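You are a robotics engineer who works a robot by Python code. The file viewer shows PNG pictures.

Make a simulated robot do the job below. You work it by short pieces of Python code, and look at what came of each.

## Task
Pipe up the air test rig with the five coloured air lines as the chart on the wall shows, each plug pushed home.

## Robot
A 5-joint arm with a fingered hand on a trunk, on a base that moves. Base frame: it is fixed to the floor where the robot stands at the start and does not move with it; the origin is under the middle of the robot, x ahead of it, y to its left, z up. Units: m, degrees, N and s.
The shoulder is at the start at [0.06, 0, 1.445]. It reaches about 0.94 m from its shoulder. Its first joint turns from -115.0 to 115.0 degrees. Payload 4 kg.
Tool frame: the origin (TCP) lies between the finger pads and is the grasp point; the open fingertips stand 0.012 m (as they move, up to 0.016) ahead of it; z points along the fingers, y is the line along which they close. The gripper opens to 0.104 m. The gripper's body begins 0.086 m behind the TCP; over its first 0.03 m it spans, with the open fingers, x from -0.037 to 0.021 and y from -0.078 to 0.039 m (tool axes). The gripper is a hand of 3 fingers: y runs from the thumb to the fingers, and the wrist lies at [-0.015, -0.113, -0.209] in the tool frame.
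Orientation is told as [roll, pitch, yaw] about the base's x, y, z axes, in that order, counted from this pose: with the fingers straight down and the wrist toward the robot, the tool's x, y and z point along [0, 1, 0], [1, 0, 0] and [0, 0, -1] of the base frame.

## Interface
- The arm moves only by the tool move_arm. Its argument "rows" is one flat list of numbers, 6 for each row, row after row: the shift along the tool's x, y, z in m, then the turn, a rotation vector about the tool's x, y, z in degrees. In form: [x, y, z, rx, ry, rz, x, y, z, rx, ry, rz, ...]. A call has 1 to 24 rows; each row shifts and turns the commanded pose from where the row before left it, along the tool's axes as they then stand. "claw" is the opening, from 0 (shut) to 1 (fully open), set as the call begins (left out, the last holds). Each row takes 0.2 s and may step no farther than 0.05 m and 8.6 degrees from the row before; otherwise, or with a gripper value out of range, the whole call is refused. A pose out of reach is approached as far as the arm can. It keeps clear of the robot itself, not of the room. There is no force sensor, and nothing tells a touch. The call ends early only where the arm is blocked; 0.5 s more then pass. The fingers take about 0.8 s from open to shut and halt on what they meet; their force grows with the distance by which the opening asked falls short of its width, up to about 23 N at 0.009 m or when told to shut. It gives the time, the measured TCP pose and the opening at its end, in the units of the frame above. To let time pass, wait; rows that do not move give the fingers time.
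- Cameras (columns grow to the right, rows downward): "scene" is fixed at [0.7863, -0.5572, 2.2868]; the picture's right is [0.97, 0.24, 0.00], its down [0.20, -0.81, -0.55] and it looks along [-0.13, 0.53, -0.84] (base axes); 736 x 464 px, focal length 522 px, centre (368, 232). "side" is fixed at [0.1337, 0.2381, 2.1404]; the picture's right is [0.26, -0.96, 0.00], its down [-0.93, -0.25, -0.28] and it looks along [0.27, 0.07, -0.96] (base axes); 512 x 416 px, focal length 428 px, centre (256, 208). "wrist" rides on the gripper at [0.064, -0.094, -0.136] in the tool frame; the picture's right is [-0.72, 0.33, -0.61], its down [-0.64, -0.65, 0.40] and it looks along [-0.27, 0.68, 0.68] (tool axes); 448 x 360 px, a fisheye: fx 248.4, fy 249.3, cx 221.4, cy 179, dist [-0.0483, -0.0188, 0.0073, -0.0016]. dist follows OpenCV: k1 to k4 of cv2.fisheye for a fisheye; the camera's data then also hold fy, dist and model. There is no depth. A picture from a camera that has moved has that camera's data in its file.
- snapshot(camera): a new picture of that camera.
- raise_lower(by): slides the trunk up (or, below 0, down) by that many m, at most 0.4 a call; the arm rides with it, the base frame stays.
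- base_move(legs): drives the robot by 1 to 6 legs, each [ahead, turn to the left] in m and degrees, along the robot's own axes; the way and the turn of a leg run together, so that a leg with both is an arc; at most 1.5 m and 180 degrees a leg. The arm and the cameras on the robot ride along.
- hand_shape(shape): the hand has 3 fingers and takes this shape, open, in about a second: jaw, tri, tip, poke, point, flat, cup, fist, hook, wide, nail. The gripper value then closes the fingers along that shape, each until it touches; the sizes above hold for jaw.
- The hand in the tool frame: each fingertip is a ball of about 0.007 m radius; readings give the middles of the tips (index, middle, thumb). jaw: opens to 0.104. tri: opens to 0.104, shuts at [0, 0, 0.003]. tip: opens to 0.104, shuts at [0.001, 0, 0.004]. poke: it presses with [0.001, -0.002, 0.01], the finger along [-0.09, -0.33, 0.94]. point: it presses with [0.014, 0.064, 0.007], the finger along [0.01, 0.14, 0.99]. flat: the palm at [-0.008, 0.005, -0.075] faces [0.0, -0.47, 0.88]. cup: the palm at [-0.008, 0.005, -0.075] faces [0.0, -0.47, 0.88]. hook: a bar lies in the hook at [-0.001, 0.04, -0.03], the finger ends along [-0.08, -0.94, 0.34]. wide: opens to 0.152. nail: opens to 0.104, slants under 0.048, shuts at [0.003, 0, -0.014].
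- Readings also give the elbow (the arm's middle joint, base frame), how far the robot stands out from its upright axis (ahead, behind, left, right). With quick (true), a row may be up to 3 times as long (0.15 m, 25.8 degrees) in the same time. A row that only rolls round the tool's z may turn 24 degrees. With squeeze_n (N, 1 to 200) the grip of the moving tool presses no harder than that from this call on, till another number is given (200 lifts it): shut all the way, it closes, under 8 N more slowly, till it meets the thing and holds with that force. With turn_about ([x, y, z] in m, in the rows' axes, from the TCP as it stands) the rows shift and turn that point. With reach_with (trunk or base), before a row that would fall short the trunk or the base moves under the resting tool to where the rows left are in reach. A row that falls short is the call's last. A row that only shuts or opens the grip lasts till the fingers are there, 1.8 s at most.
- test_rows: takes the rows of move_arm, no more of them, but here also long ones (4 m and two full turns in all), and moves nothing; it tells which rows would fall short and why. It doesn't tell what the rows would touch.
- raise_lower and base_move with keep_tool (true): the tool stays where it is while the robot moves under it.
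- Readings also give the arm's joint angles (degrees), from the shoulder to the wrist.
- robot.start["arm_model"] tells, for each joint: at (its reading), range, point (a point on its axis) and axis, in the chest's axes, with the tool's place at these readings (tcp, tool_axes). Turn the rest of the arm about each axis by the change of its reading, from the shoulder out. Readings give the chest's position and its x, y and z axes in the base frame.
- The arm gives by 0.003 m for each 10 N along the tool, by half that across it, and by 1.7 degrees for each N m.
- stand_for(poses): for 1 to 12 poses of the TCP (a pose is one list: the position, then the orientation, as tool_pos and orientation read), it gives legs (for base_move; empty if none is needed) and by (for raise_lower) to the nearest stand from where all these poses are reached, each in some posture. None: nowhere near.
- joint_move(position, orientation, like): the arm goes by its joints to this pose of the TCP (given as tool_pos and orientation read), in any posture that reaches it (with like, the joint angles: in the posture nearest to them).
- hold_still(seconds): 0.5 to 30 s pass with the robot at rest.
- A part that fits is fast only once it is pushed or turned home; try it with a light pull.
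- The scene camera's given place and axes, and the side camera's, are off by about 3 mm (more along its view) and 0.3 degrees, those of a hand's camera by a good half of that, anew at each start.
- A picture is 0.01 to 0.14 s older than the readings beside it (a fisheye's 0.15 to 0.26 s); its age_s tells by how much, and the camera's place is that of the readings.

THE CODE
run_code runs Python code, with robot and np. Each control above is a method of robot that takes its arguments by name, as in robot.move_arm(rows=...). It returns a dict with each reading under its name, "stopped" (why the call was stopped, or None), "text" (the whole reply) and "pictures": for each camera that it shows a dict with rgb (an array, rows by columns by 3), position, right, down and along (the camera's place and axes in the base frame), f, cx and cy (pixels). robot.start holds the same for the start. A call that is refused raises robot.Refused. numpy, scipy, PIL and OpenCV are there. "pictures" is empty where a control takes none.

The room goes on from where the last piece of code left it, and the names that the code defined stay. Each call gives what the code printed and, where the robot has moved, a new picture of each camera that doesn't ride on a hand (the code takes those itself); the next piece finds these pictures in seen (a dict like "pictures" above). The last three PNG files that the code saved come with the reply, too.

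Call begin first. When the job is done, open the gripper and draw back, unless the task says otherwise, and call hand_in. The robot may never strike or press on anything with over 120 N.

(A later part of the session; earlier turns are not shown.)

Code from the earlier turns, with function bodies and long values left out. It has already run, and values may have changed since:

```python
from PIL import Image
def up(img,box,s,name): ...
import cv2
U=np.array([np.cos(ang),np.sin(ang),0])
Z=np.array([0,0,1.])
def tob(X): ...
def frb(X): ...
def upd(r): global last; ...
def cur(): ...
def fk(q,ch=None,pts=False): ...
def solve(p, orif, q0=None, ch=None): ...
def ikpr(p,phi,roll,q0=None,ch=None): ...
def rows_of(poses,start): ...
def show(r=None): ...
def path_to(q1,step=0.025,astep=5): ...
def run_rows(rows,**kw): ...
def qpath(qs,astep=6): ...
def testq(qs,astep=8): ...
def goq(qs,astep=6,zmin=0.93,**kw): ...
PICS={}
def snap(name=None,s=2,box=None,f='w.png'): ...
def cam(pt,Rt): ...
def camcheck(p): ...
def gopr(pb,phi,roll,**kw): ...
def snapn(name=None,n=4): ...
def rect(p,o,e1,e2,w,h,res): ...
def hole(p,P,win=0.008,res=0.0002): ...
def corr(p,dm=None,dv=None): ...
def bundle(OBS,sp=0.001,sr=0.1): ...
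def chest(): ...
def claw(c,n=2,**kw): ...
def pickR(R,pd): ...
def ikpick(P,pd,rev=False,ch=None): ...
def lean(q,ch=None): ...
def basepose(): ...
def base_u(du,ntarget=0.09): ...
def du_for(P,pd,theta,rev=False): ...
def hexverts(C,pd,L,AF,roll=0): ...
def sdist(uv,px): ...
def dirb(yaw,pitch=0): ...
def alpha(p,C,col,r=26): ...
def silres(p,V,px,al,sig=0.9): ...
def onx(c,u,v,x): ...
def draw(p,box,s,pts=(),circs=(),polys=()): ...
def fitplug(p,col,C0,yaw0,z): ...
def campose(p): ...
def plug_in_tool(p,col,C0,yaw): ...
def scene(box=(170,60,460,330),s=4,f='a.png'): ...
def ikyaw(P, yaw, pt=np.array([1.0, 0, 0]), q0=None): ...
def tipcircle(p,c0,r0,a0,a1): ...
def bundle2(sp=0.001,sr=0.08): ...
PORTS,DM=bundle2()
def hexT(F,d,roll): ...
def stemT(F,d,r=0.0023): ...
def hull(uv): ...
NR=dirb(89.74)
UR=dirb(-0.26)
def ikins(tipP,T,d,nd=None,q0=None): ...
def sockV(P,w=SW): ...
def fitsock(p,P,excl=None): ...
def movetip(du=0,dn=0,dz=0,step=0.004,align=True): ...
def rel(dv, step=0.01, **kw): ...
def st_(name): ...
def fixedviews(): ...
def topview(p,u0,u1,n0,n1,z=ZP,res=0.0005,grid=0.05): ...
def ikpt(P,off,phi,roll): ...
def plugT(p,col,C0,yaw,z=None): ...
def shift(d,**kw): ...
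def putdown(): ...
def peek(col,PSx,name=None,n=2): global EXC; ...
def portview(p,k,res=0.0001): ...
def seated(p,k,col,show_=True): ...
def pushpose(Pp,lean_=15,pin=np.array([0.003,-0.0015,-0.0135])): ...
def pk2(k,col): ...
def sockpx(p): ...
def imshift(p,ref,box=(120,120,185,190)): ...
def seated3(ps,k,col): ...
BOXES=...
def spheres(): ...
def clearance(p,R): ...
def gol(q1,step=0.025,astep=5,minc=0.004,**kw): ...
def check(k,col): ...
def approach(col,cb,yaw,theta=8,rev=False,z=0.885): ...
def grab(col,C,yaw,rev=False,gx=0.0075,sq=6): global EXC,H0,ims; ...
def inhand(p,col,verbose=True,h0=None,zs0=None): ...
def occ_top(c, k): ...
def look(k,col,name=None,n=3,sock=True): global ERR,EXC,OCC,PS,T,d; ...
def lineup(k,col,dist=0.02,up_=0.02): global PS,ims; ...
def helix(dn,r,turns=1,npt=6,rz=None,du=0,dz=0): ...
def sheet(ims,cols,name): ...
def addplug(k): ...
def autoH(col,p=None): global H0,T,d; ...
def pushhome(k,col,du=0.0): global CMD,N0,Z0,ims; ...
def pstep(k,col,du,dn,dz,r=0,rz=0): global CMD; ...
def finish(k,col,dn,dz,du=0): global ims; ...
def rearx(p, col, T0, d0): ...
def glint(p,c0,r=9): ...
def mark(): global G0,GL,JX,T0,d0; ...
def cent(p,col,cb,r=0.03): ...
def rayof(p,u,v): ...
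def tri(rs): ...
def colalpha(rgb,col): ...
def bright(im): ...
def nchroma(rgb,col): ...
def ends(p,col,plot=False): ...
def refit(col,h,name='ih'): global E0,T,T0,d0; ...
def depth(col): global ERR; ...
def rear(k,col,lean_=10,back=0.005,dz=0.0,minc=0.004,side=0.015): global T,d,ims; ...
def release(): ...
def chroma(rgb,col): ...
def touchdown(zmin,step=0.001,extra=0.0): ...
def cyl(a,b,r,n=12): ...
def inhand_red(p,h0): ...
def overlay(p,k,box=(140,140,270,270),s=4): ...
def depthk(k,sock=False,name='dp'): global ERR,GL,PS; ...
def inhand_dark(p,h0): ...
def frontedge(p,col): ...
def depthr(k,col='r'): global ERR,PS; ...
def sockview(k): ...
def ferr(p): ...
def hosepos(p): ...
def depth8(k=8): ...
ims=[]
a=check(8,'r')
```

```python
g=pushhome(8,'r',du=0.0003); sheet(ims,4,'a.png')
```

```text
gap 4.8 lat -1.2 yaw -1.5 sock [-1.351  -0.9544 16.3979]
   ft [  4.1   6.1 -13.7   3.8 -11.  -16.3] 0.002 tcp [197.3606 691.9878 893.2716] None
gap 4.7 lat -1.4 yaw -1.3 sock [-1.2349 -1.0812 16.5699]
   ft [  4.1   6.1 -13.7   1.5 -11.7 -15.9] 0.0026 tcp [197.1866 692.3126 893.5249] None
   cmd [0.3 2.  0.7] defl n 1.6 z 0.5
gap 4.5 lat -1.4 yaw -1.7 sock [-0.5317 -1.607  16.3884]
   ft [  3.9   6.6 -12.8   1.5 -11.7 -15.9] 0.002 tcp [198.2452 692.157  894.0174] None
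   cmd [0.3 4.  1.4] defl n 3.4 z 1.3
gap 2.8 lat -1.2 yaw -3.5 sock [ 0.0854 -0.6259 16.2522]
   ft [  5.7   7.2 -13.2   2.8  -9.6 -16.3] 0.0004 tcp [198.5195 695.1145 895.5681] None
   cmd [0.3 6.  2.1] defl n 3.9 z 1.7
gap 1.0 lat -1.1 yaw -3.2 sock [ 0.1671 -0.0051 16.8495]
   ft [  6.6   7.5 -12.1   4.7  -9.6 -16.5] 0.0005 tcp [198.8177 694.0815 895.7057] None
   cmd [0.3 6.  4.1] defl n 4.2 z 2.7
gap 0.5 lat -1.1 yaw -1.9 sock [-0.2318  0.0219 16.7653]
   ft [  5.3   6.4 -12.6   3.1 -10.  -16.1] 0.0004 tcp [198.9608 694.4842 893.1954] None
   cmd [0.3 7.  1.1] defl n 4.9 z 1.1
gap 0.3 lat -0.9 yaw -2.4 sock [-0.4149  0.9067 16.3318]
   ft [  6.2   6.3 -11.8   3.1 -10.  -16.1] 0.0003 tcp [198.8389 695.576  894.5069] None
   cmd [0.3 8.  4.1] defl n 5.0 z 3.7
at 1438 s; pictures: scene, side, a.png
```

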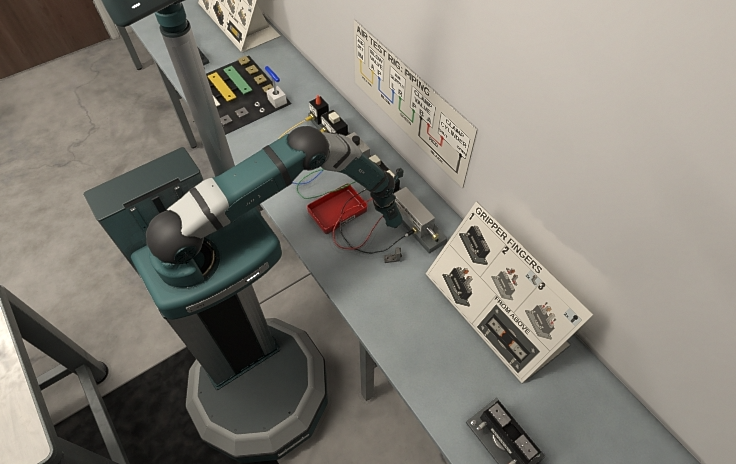

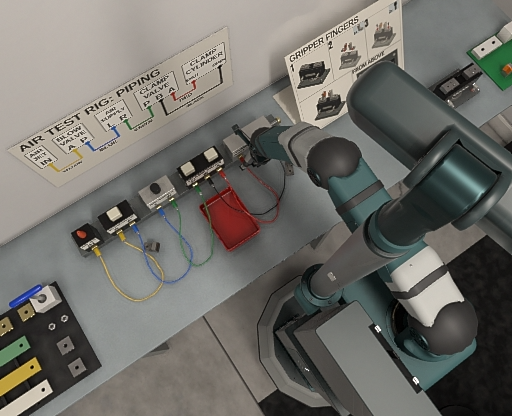

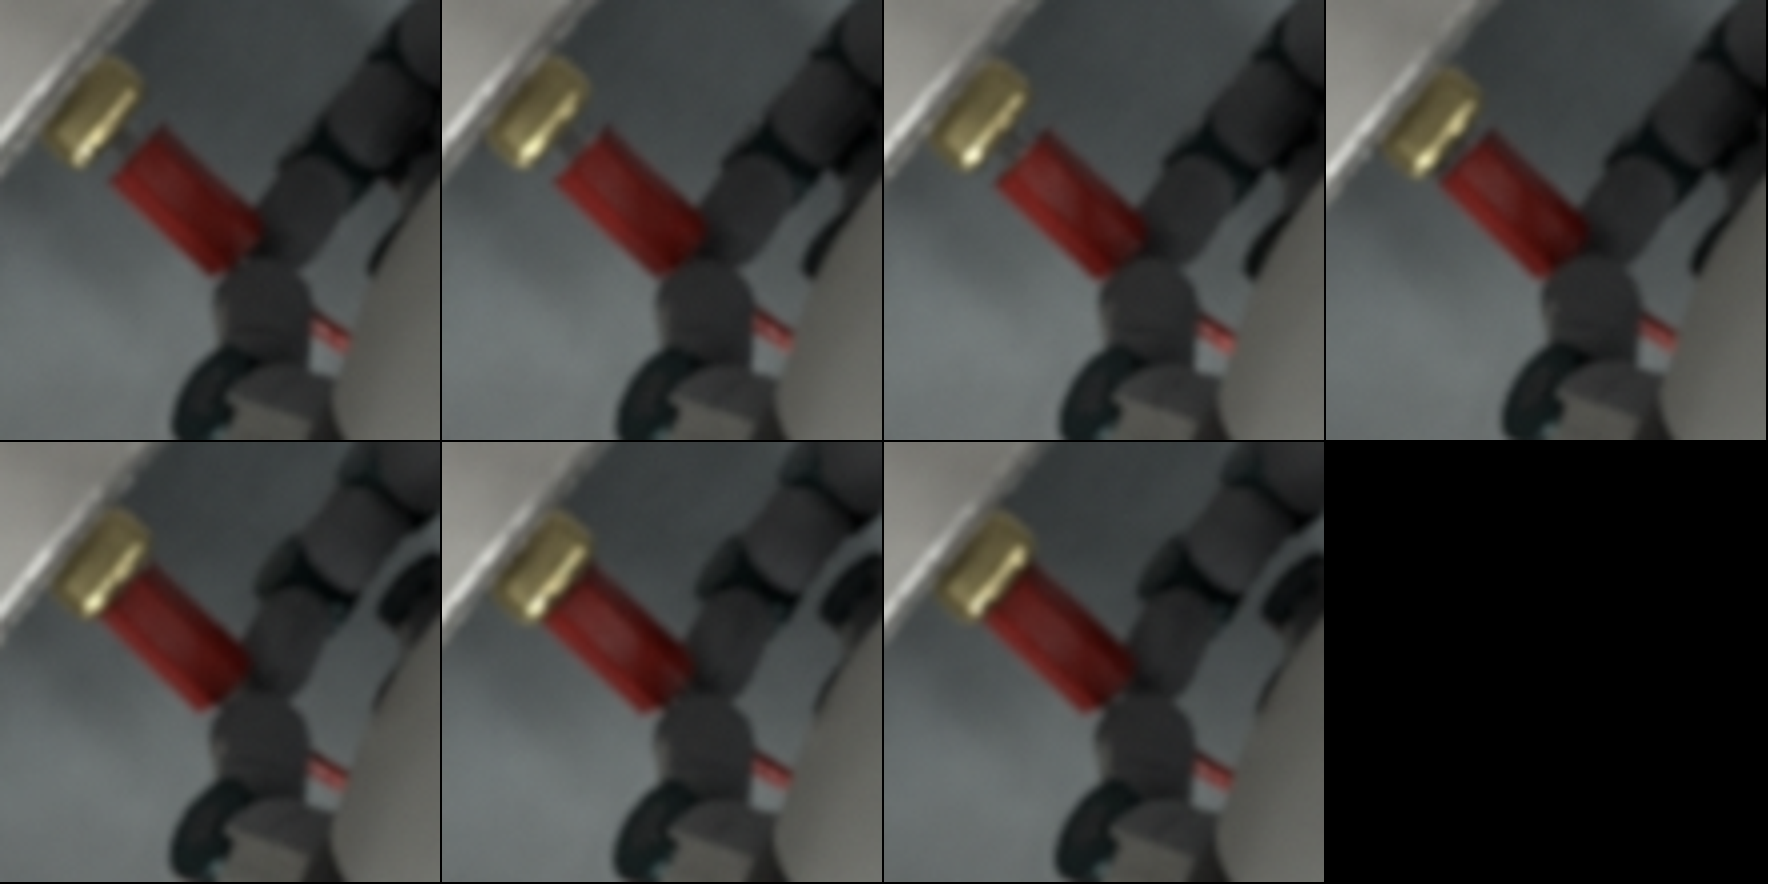

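```python
ims=[]; movetip(0,-0.005,-0.002,align=False); pk2(8,'r'); release(); addplug(8)
a=check(8,'r'); sheet([cv2.copyMakeBorder(cv2.resize(ims[0],(500,500)),100,100,0,0,0),a[:700,:500]],2,'a.png')
```

```text
gap 0.5 lat -1.0 yaw -2.4 sock [ 1.031  -0.6874 16.8774]
   ft [  6.2   6.3 -11.8   3.1 -10.  -16.1] 0.0003 tcp [200.13   693.7271 895.1598] None
clear (0.0349, 'p9', 14) t 1443.5 stop None tcp(b) [0.2129 0.6653 0.9501] ori [-0.7, 37.1, -40.9] open 0.0234 q [-88.6  64.6  80.7  35.   88.3] base [0.1731 0.0933] -41.1 chestz 1.3471
gap 1.6 lat -0.9 yaw 0.2 sock [-0.3742  0.3087 16.958 ]
at 1444 s; pictures: scene, side, a.png
```

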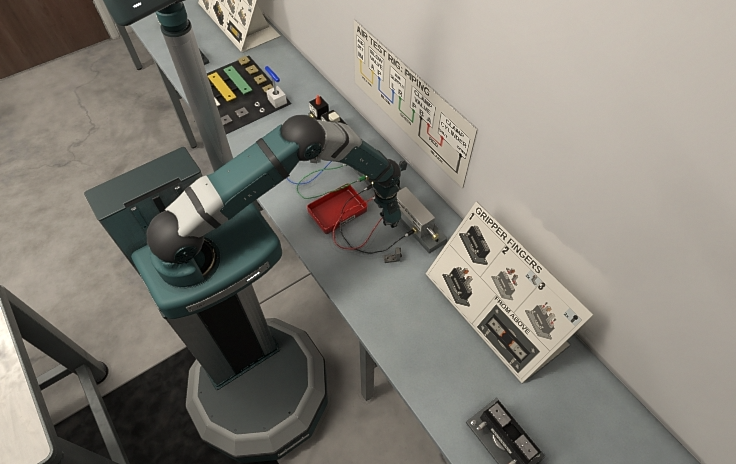

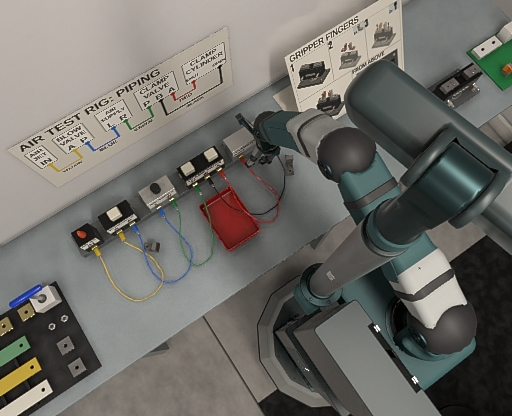

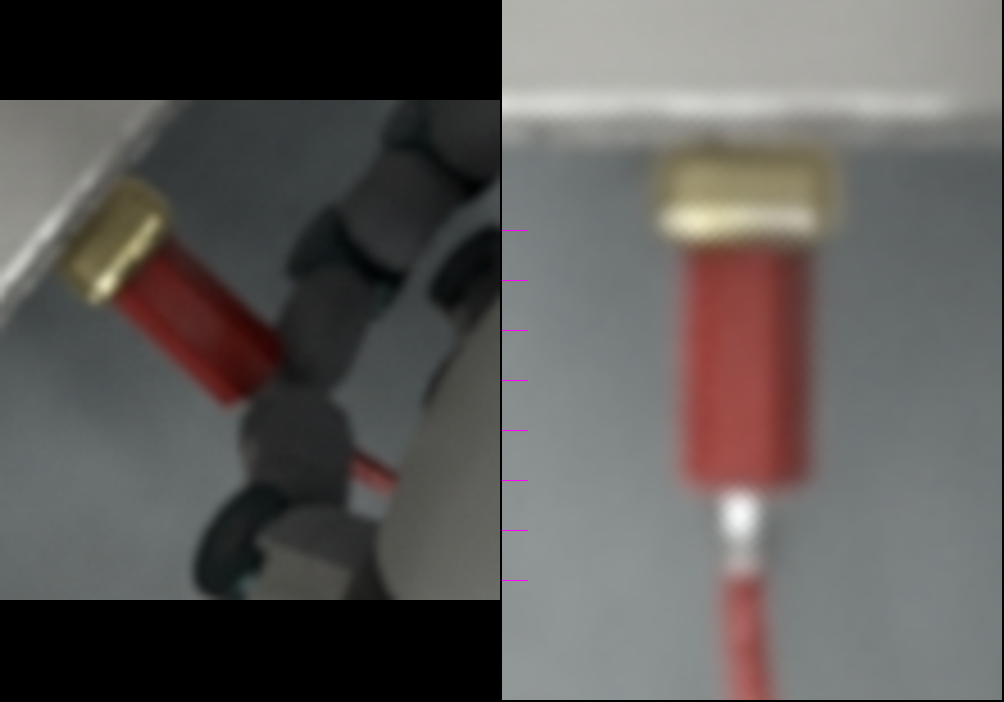

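```python
del BOXES['p8']
rear(8,'r',lean_=8,back=0.004,dz=-0.0012,minc=0.004,side=0.010)
ims=ims[-1:]; claw(0.0,n=1,squeeze_n=10); upd(robot.hold_still(seconds=0.5)); pk2(8,'r')
tt=0.5*(campose(PICS['pp'])[0]+cur()[0]); N0=tt@NR; Z0=tt[2]; CMD=np.zeros(3)
for st in [(0.0005,0.002,0.0005),(0,0.002,0.0005)]: pstep(8,'r',*st)
pstep(8,'r',0,0.0015,0.0003,r=0.001,rz=0.0015)
pstep(8,'r',0,0.001,0.0,r=0.001,rz=0.0015)
sheet(ims,3,'a.png')
```

```text
clear (0.0208, 'p9', 14) t 1445.0 stop None tcp(b) [0.2079 0.6836 0.9258] ori [9.2, 36.5, -34.7] open 0.0234 q [-89.1  67.   82.3  22.9  88.6] base [0.1731 0.0933] -41.1 chestz 1.3471
gap 1.1 lat -0.9 yaw -1.1 sock [ 0.2781 -0.1518 16.8399]
clear (0.019, 'p9', 14) t 1446.4 stop None tcp(b) [0.2075 0.6945 0.9106] ori [9.7, 36.5, -34.8] open 0.0234 q [-89.2  70.1  78.3  23.4  89.2] base [0.1731 0.0933] -41.1 chestz 1.3471
clear (0.0209, 'plate', 14) t 1447.3 stop None tcp(b) [0.1965 0.6971 0.8928] ori [9.6, 36.7, -34.4] open 0.0234 q [-90.2  73.3  75.   23.6  89.7] base [0.1731 0.0933] -41.1 chestz 1.3471
gap 0.9 lat -0.5 yaw 1.3 sock [-0.1147  0.739  16.6502]
   ft [  1.7  18.9 -14.5   2.5 -20.1 -15.7] 0.0234 tcp [197.7142 699.3731 892.9466] None
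pin err [ 0.001  -0.0002 -0.0017]
gap 1.1 lat -0.3 yaw 0.7 sock [ 0.5103  0.6824 16.7185]
   ft [  1.7  18.9 -14.5   2.5 -20.1 -15.7] 0.0234 tcp [199.4692 698.3985 890.7644] None
gap 0.6 lat -0.9 yaw 3.2 sock [ 0.7771  0.2507 16.5849]
   ft [  4.8   6.3 -13.3   2.8 -10.6 -15.8] 0.0027 tcp [200.0742 697.4761 891.1713] None
gap 0.4 lat -0.5 yaw 4.2 sock [-1.188   1.385  16.7293]
   ft [  6.7   5.9 -13.1   2.8 -10.6 -15.8] 0.0027 tcp [198.6914 697.5875 890.2914] None
   cmd [0.5 2.  0.5] defl n 3.0 z 1.4
gap 0.8 lat -0.6 yaw 4.6 sock [ 0.085  -0.0861 16.7261]
   ft [  6.7   5.9 -13.1   2.8 -10.6 -15.8] 0.0027 tcp [200.1646 696.1125 890.6218] None
   cmd [0.5 4.  1. ] defl n 5.6 z 1.7
gap 0.4 lat -0.7 yaw 5.2 sock [-0.8334  0.9183 16.6694]
   ft [  6.7   5.9 -13.1   1.8 -11.8 -15.9] 0.0027 tcp [199.9269 697.9761 888.9171] None
   cmd [0.5 5.5 1.3] defl n 5.3 z 3.2
gap 0.3 lat -0.6 yaw 4.3 sock [-0.7172  0.7992 16.5942]
   ft [  6.7   5.9 -13.1   1.8 -11.8 -15.9] 0.0027 tcp [199.7527 698.2579 889.1246] None
   cmd [0.5 6.5 1.3] defl n 6.1 z 3.0
at 1457 s; pictures: scene, side, a.png
```

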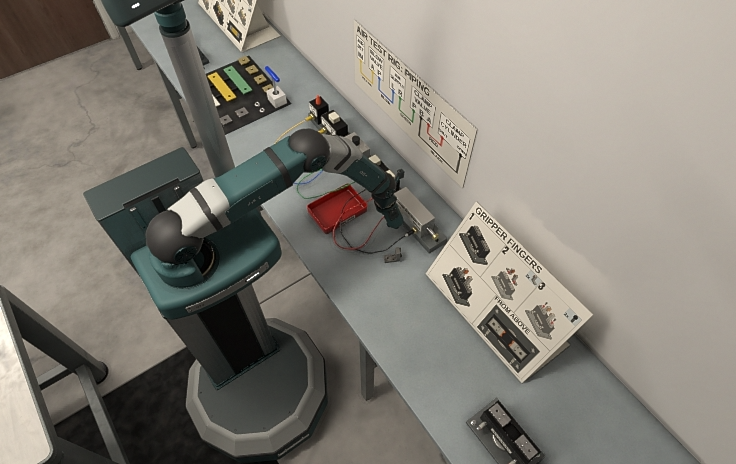

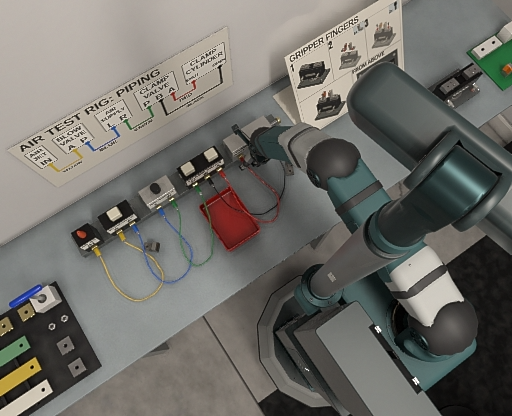

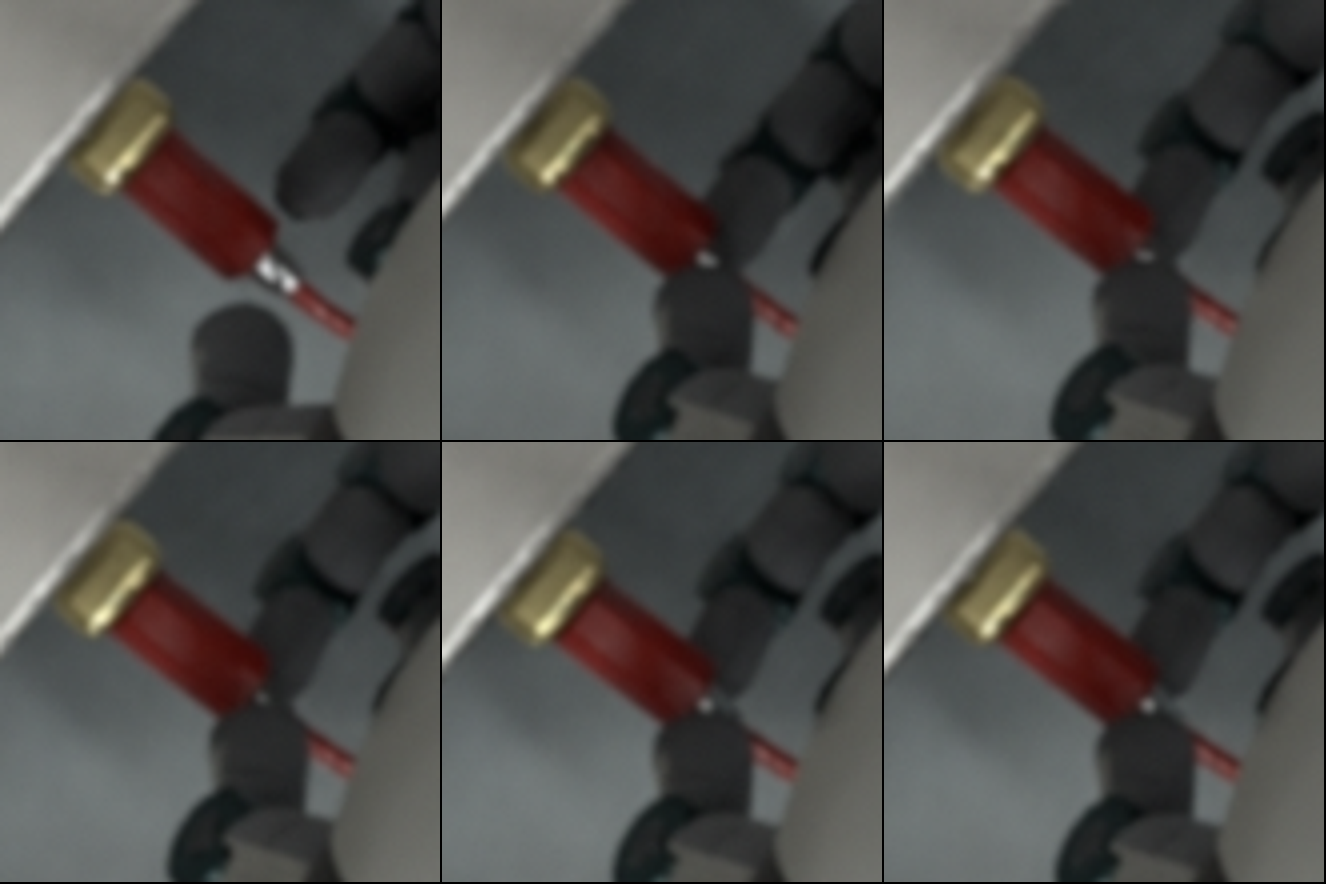

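```python
finish(8,'r',0.0065,0.001,du=-0.001)
```

```text
gap 0.7 lat -0.9 yaw 4.4 sock [ 0.3164  0.2344 16.4468]
   ft [  6.7   5.9 -13.1   3.4 -10.4 -15.3] 0.0026 tcp [199.5915 696.1264 889.5791] None
gap 1.0 lat -1.0 yaw 4.4 sock [-0.4918  0.317  16.7944]
   ft [  6.7   5.9 -13.1   4.1 -10.9 -16.1] 0.0023 tcp [198.5907 695.2493 890.5077] None
clear (0.0335, 'p9', 14) t 1464.6 stop None tcp(b) [0.2154 0.6672 0.9486] ori [-0.6, 37.1, -40.9] open 0.0234 q [-88.4  65.   80.2  35.   88.1] base [0.1731 0.0933] -41.1 chestz 1.3475
gap 1.0 lat -0.7 yaw 0.9 sock [-0.5297  1.0063 16.5043]
at 1465 s; pictures: scene, side, a.png
```

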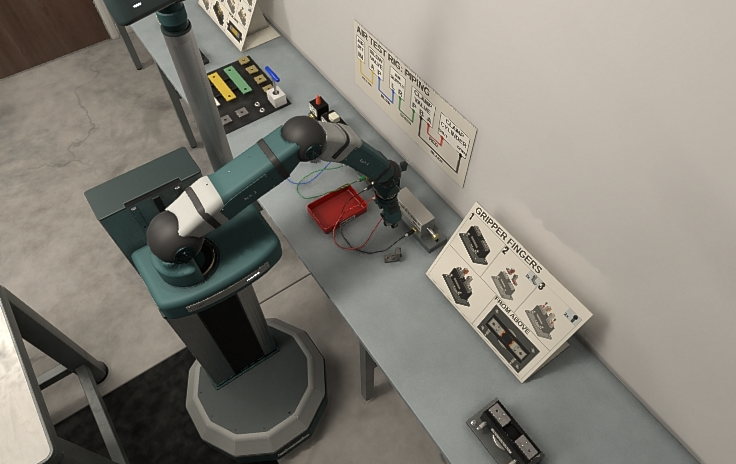

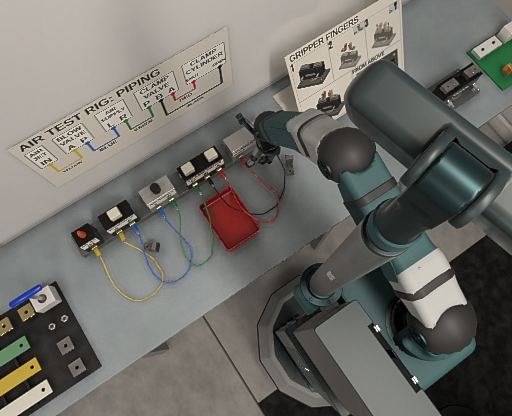

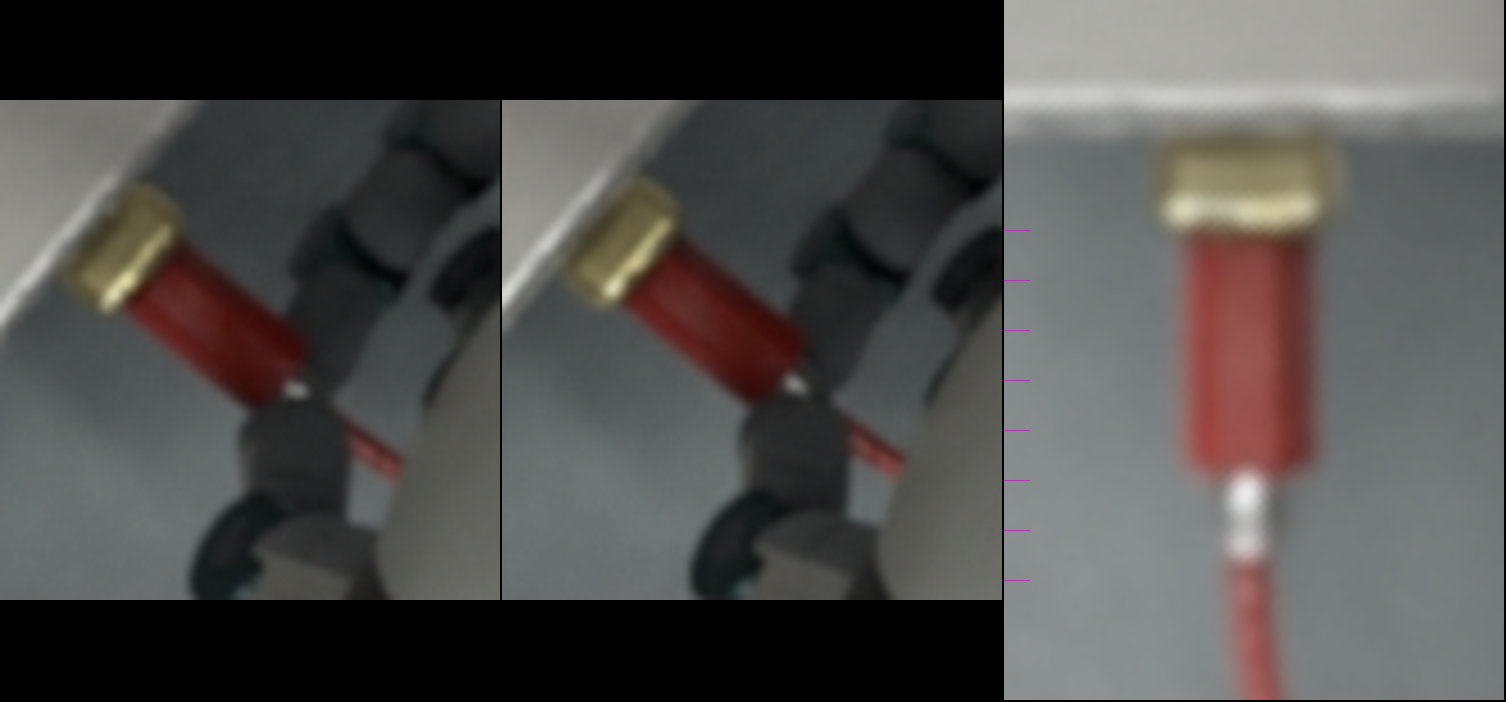

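```python
cols='yybbggkrrk'; views={}
def chk(k):
    u=tob(PORTS[k])[0]; q,e=ikyaw(frb([u+0.008,0.666,0.962]),90); gol(q); upd(robot.hold_still(seconds=0.5)); p=snapn('fin%d'%k); print(k,end=' '); seated(p,k,cols[k]); views[k]=cv2.resize(portview(p,k)[:700,:500],(350,490))
for k in (9,8,7,6): chk(k)
gol(ikyaw(frb([0.17,0.64,1.01]),90)[0]); base_u(-0.24)
for k in (5,4,3): chk(k)
(u,n),h=basepose(); gol(ikyaw(frb([u,0.64,1.01]),90)[0]); base_u(-0.19)
for k in (2,1,0): chk(k)
sheet([views[k] for k in range(10)],5,'a.png')
```

```text
clear (0.0357, 'p9', 14) t 1466.6 stop None tcp(b) [0.3144 0.6657 0.9619] ori [-0.7, 37.0, -40.8] open 0.0234 q [-78.3  64.6  78.   37.6  78. ] base [0.1731 0.0933] -41.1 chestz 1.3475
9 gap 1.2 lat -0.2 yaw 0.7 sock [-0.201   0.4479 16.8609]
clear (0.0438, 'p9', 13) t 1468.3 stop None tcp(b) [0.214  0.6667 0.9601] ori [-0.3, 37.0, -40.6] open 0.0234 q [-88.4  63.1  81.6  35.2  88.1] base [0.1731 0.0933] -41.1 chestz 1.3475
8 gap 1.5 lat -0.7 yaw 0.7 sock [ 1.1355 -0.6579 16.0178]
clear (0.0429, 'p8', 13) t 1470.0 stop None tcp(b) [0.1367 0.6664 0.9636] ori [-0.4, 37.0, -40.1] open 0.0234 q [-96.5  63.   81.1  35.8  95.7] base [0.1731 0.0933] -41.1 chestz 1.3475
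7 gap 1.3 lat -0.1 yaw -0.7 sock [ 0.2828 -0.4701 16.5027]
clear (0.044, 'p7', 13) t 1471.2 stop None tcp(b) [0.091  0.6638 0.9637] ori [-0.4, 37.0, -40.1] open 0.0234 q [-101.1   63.9   79.4   36.7  100.3] base [0.1731 0.0933] -41.1 chestz 1.3475
6 gap 0.8 lat 0.0 yaw 0.7 sock [ 0.366  -0.5185 16.9219]
clear (0.0618, 'p7', 13) t 1473.0 stop None tcp(b) [0.1694 0.6403 1.0104] ori [-0.3, 37.0, -40.5] open 0.0234 q [-93.2  53.6  91.8  34.5  92.9] base [0.1731 0.0933] -41.1 chestz 1.3475
t 1475.0 stop None tcp(b) [-0.0769  0.6395  1.0093] ori [-0.3, 37.0, -39.7] open 0.0234 q [-93.2  53.7  91.6  34.6  92.9] base [-0.064   0.0869] -39.7 chestz 1.3475
clear (0.0441, 'p6', 13) t 1476.8 stop None tcp(b) [0.049  0.6659 0.9618] ori [-0.6, 37.0, -40.8] open 0.0234 q [-80.2  63.8  79.9  36.4  80.8] base [-0.0639  0.0868] -39.7 chestz 1.3475
5 gap 1.2 lat -0.4 yaw -1.9 sock [ 0.2172  0.0997 15.9893]
clear (0.0441, 'p5', 13) t 1478.5 stop None tcp(b) [-0.0375  0.6645  0.9614] ori [-0.6, 37.0, -40.8] open 0.0234 q [-89.1  63.   81.9  35.3  89.7] base [-0.0638  0.0869] -39.7 chestz 1.3478
4 gap 1.2 lat -0.2 yaw -2.9 sock [ 0.335   1.0219 16.5259]
clear (0.0444, 'p4', 13) t 1479.8 stop None tcp(b) [-0.0809  0.6686  0.9619] ori [0.3, 37.0, -40.3] open 0.0234 q [-93.5  63.1  81.4  34.9  94.2] base [-0.0638  0.0869] -39.7 chestz 1.3478
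3 gap 1.8 lat -0.9 yaw -2.2 sock [ 0.0563  0.3558 16.9027]
clear (0.0618, 'p4', 13) t 1481.4 stop None tcp(b) [-0.0623  0.6396  1.0108] ori [-0.6, 37.0, -40.9] open 0.0234 q [-91.9  53.5  91.8  34.8  92.6] base [-0.0639  0.0868] -39.7 chestz 1.3478
t 1483.0 stop None tcp(b) [-0.2476  0.6375  1.0098] ori [-0.8, 37.1, -41.8] open 0.0234 q [-91.9  53.6  91.7  34.9  92.6] base [-0.2563  0.0901] -40.6 chestz 1.3471
clear (0.048, 'p3', 14) t 1484.3 stop None tcp(b) [-0.1731  0.6671  0.9622] ori [-0.3, 37.0, -41.0] open 0.0234 q [-84.   63.6  80.4  36.   83.9] base [-0.2563  0.0901] -40.6 chestz 1.3473
2 gap 1.7 lat -0.2 yaw -1.6 sock [-0.6248  0.5597 16.5964]
clear (0.0448, 'p2', 13) t 1485.7 stop None tcp(b) [-0.2178  0.6661  0.9608] ori [-0.3, 37.0, -40.4] open 0.0234 q [-88.5  63.2  81.5  35.3  88.1] base [-0.2563  0.0901] -40.6 chestz 1.3473
1 gap 1.0 lat -0.6 yaw -1.2 sock [ 1.5603  1.1874 16.5484]
clear (0.0443, 'p1', 13) t 1487.4 stop None tcp(b) [-0.2993  0.6658  0.9637] ori [-0.4, 37.1, -40.4] open 0.0234 q [-97.   63.4  80.6  36.   96.5] base [-0.2563  0.0901] -40.6 chestz 1.3473
0 gap 0.7 lat -0.5 yaw 0.8 sock [ 0.6916  0.4373 16.663 ]
at 1488 s; pictures: scene, side, a.png
```

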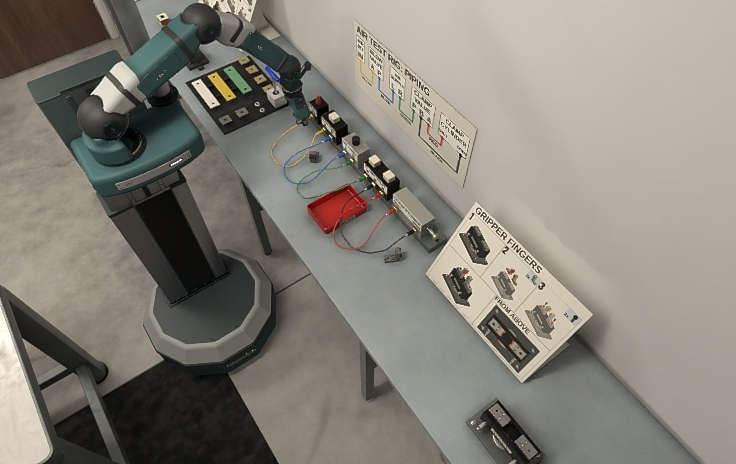

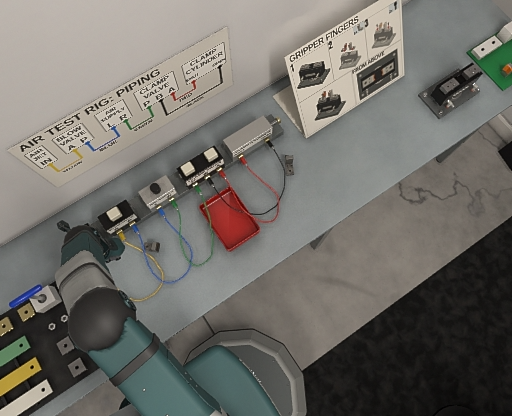

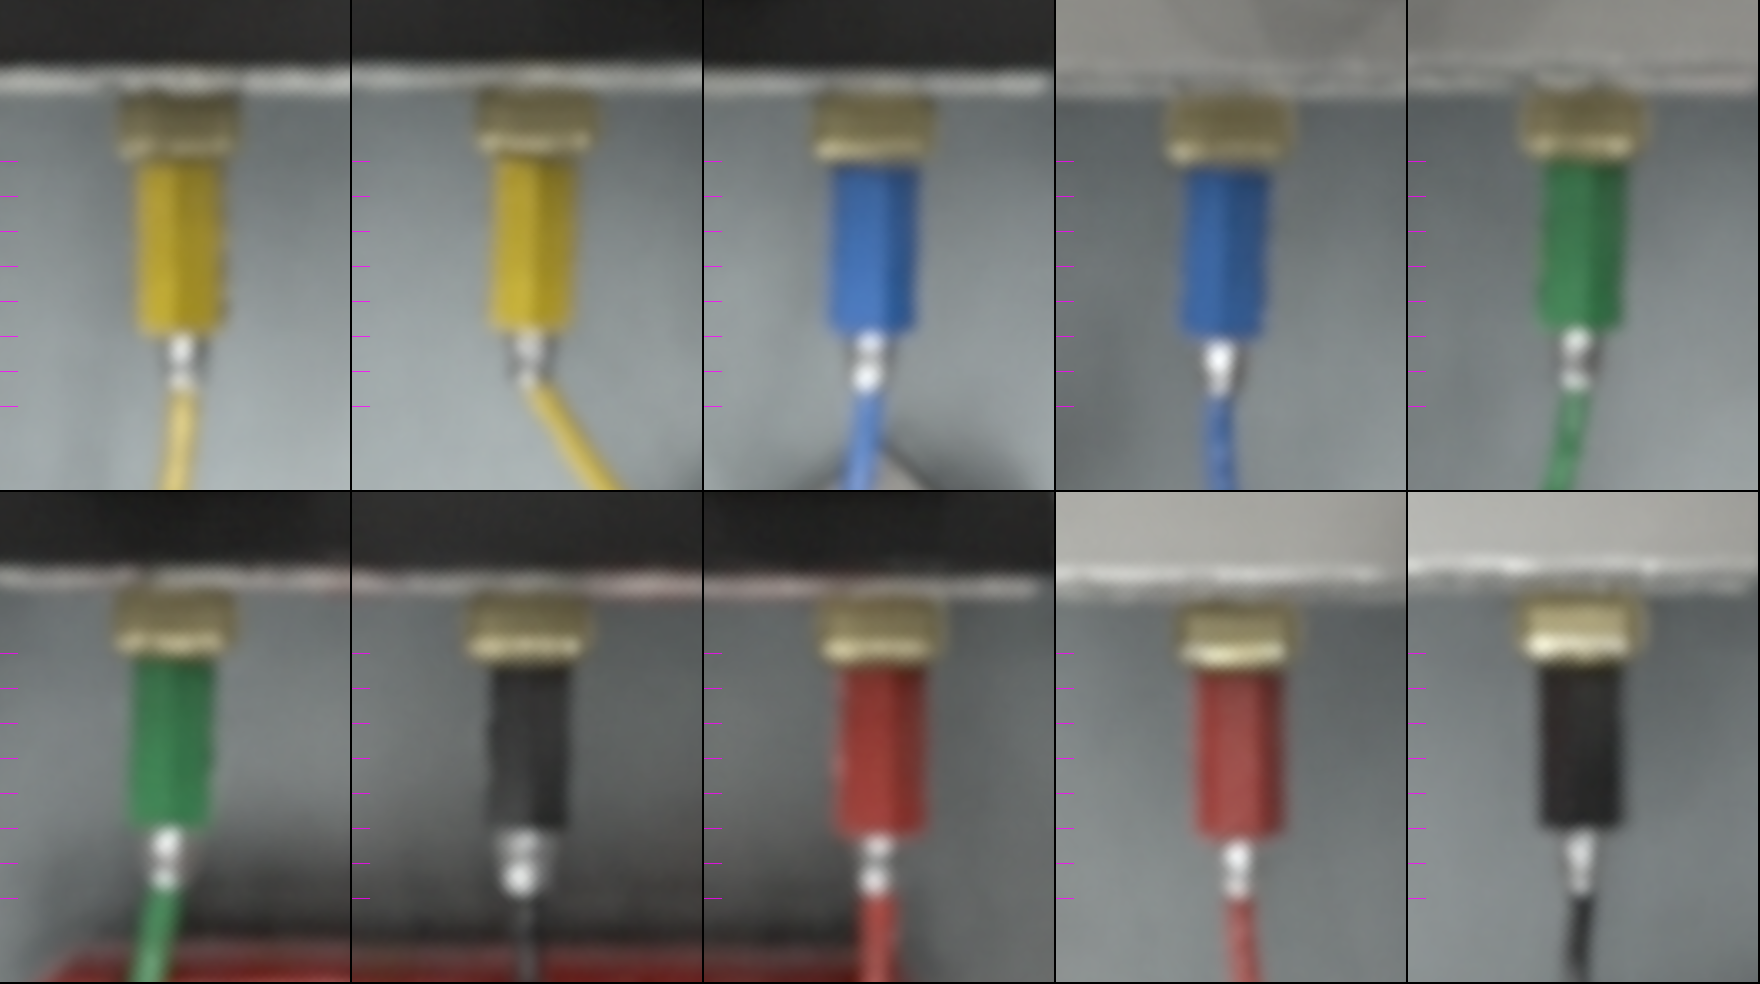

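```python
gol(ikyaw(frb([-0.25,0.58,1.03]),90)[0]); base_u(0.20)
(u,n),h=basepose(); print(u,n,h)
gol(ikyaw(frb([u-0.02,0.52,1.03]),170)[0])
outs=[]
q,e=ikpick(frb([u-0.04,0.56,0.99]),dirb(180),False); print(q,e); gol(q); upd(robot.hold_still(seconds=0.5))
p=snapn('fa',4); up(p['rgb'],(0,0,448,360),3,'w.png')
c=corr(p,DM)
im,_,_=rect(c,frb([-0.1,0.739,0.92]),U,Z,0.55,0.12,0.0004); Image.fromarray(im.astype(np.uint8)).save('b.png')
sc,sd=fixedviews()
im,_,_=rect(sd,frb([0.05,0.912,1.17]),U,Z,0.8,0.4,0.0007); Image.fromarray(im.astype(np.uint8)).save('a.png')
```

```text
clear (0.0684, 'p1', 14) t 1489.4 stop None tcp(b) [-0.2499  0.5805  1.0304] ori [-0.6, 37.0, -41.1] open 0.0234 q [-92.2  44.9 106.5  28.7  92.4] base [-0.2563  0.0901] -40.6 chestz 1.3472
t 1491.3 stop None tcp(b) [-0.0503  0.58    1.0298] ori [-0.5, 36.9, -40.8] open 0.0234 q [-92.2  44.8 106.5  28.7  92.4] base [-0.056   0.0872] -40.3 chestz 1.348
-0.0559765313644229 0.08721885080880039 0.10000000000000142
clear (0.1309, 'tray', 13) t 1495.0 stop None tcp(b) [-0.0771  0.5177  1.0312] ori [-0.2, 37.5, 39.7] open 0.0234 q [-97.2  43.9 108.7  27.5  17.2] base [-0.0561  0.0872] -40.3 chestz 1.3478
[-99.1705  48.2216 125.1794 -30.9665  11.6348] 2.64177568709556e-11
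clear (0.1176, 'br1', 13) t 1497.0 stop None tcp(b) [-0.0943  0.5608  0.9907] ori [6.8, 0.4, 49.7] open 0.0234 q [-99.1  48.  125.2 -30.7  11.4] base [-0.0561  0.0872] -40.3 chestz 1.3478
at 1497 s; pictures: scene, side, w.png, b.png, a.png
```

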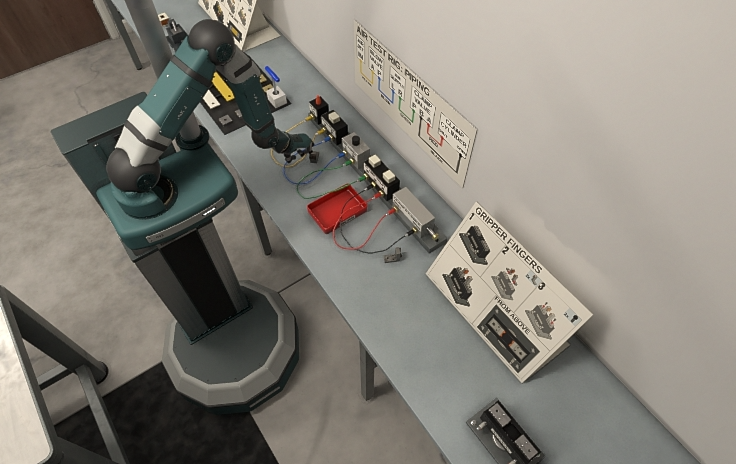

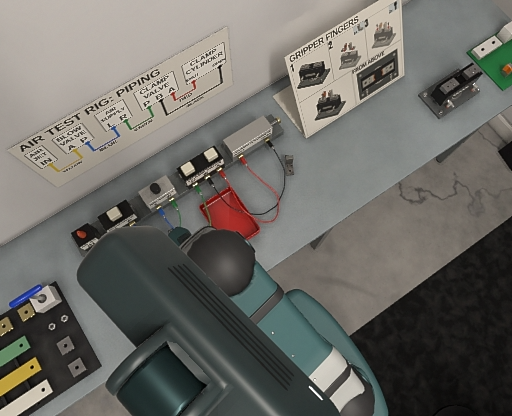

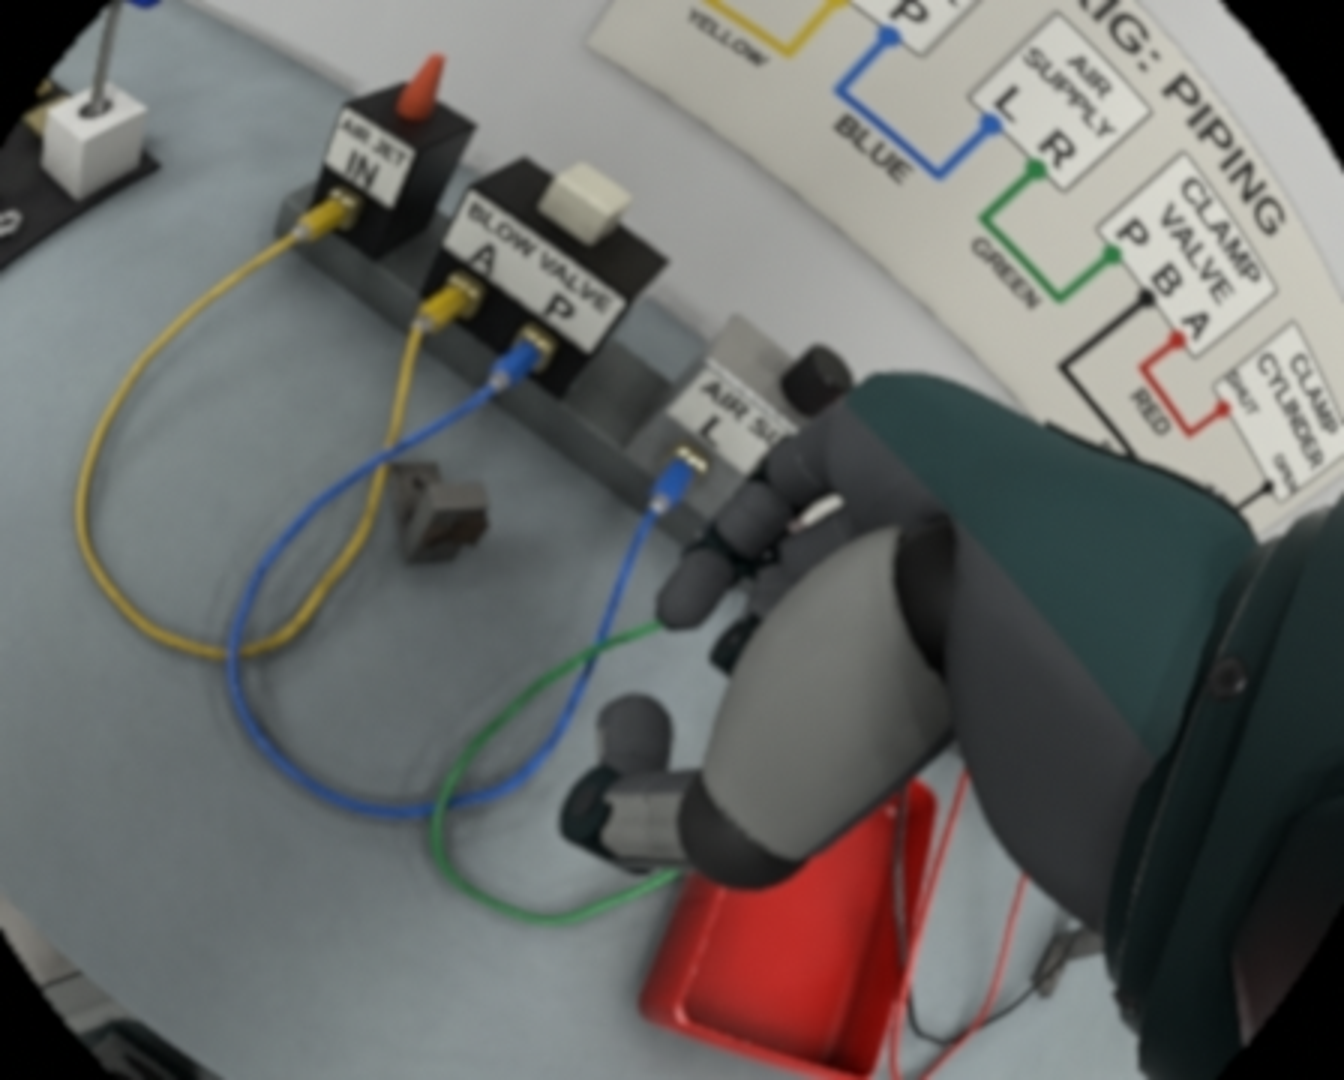

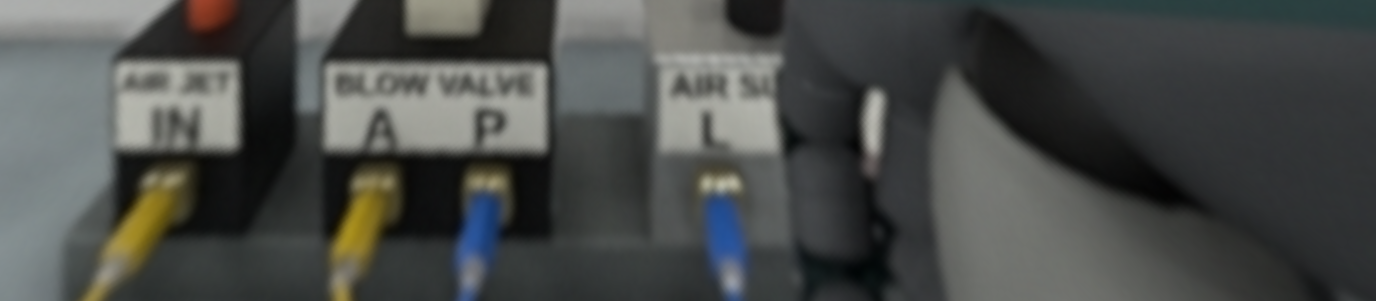

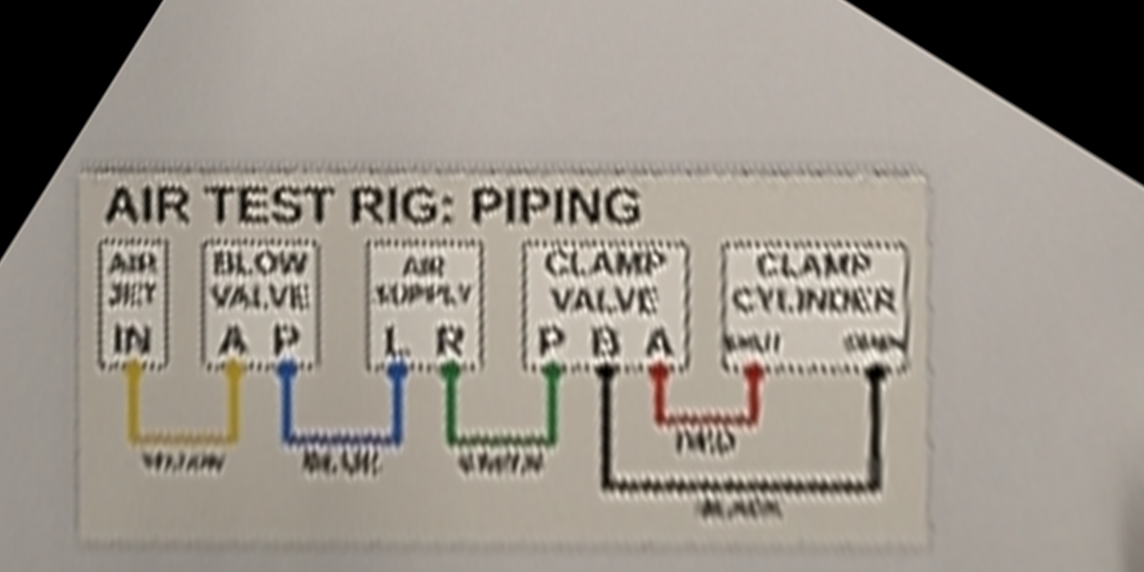

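```python
base_u(0.36); upd(robot.hold_still(seconds=0.5))
p=snapn('fb',4); c=corr(p,DM)
im,_,_=rect(c,frb([0.14,0.739,0.92]),U,Z,0.55,0.12,0.0004); Image.fromarray(im.astype(np.uint8)).save('b.png')
(u,n),h=basepose(); print(u,n,h)
gol(ikyaw(frb([u+0.03,0.50,1.08]),120)[0]); claw(1.0,n=4,squeeze_n=200)
base_u(0.25); upd(robot.hold_still(seconds=1.0))
sc,sd=fixedviews(); s0=robot.start['pictures']
a=[topview(x,-0.85,0.5,0.35,0.85,res=0.0015) for x in (s0['side'],sd,s0['scene'],sc)]
sheet(a,2,'a.png')
```

```text
t 1499.6 stop None tcp(b) [0.2664 0.5615 0.9912] ori [6.9, 0.4, 49.8] open 0.0234 q [-99.2  48.  125.2 -30.7  11.4] base [0.3023 0.0897] -40.2 chestz 1.3476
0.30211062761763674 0.08969202127546039 0.19999999999999574
clear (0.1193, 'br2', 13) t 1503.3 stop None tcp(b) [0.3297 0.5008 1.0795] ori [0.1, 37.0, -10.7] open 0.0234 q [-89.2  31.9 120.9  26.7  59.6] base [0.302  0.0898] -40.2 chestz 1.3482
t 1511.0 stop None tcp(b) [0.5794 0.5017 1.0801] ori [-0.6, 37.3, -11.0] open 0.0967 q [-89.1  32.1 120.5  27.5  59.4] base [0.5555 0.0931] -40.5 chestz 1.348
at 1512 s; pictures: scene, side, b.png, a.png
```

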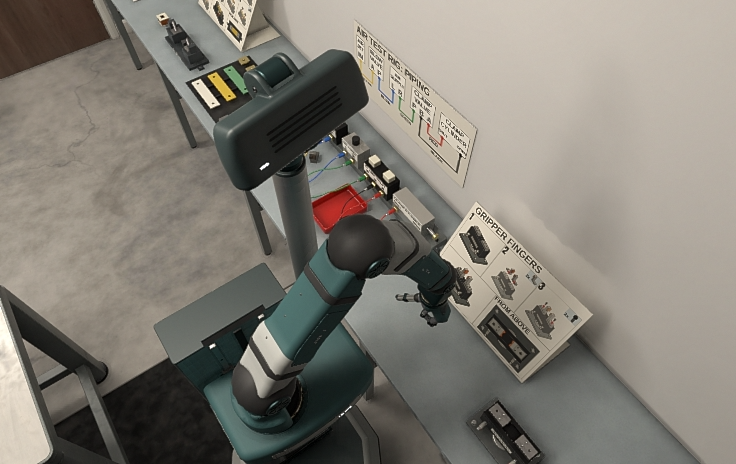

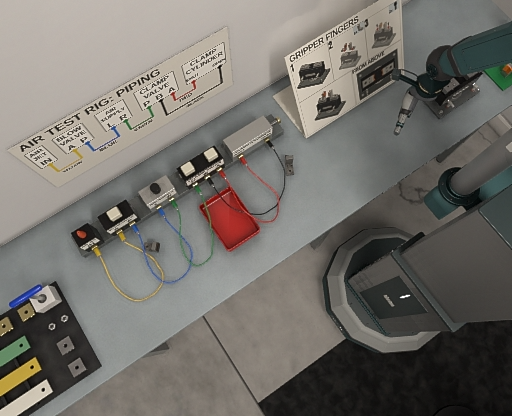

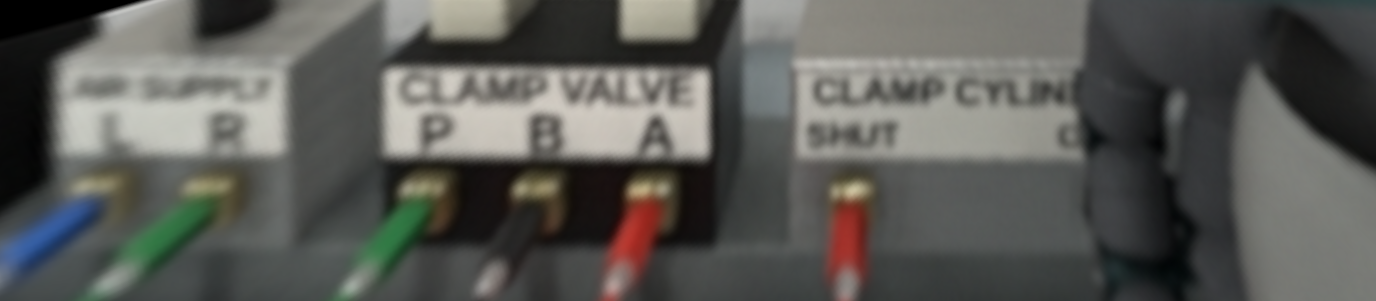

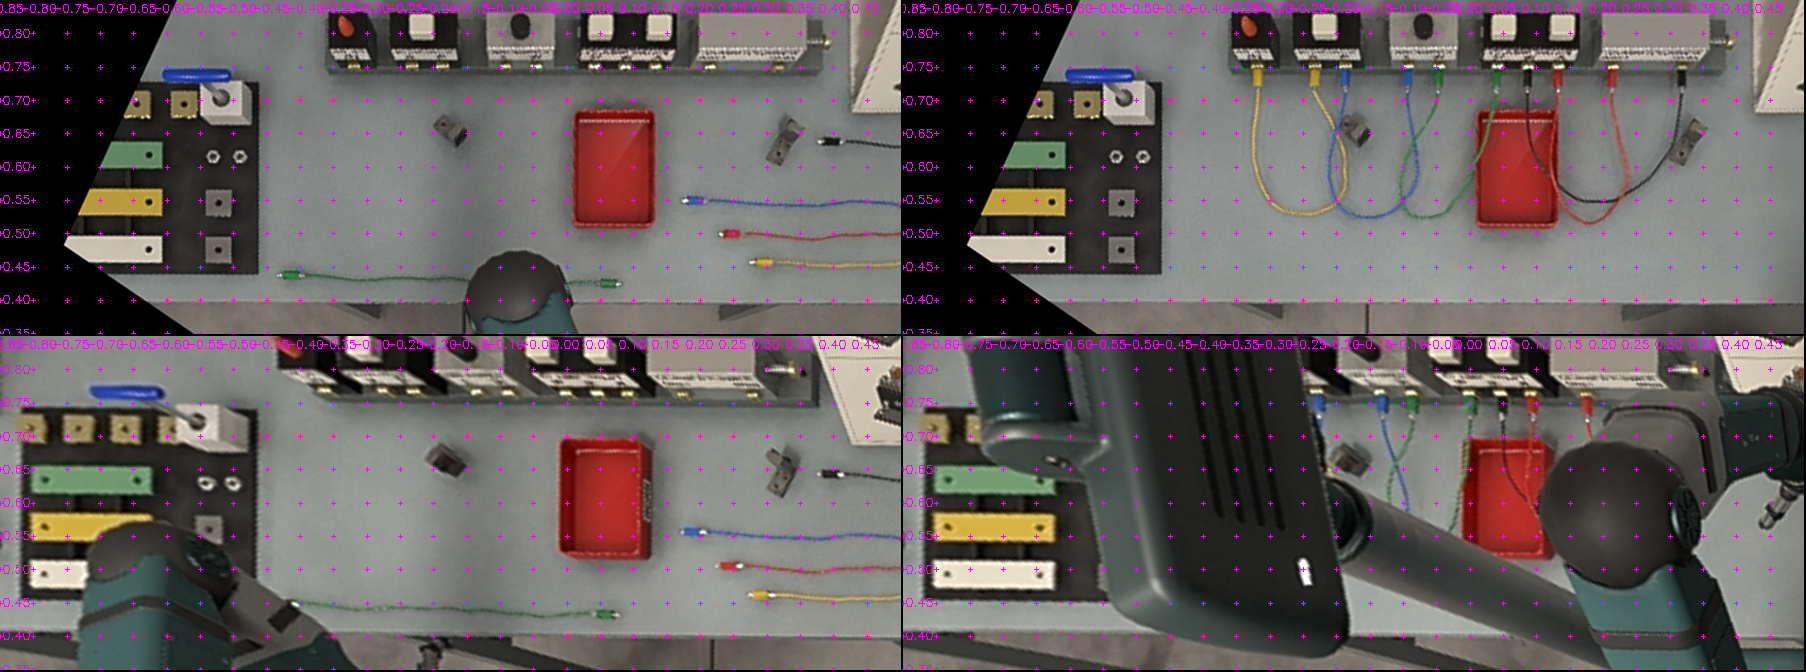

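Request:
hand_in()

```text
Handed in.
```

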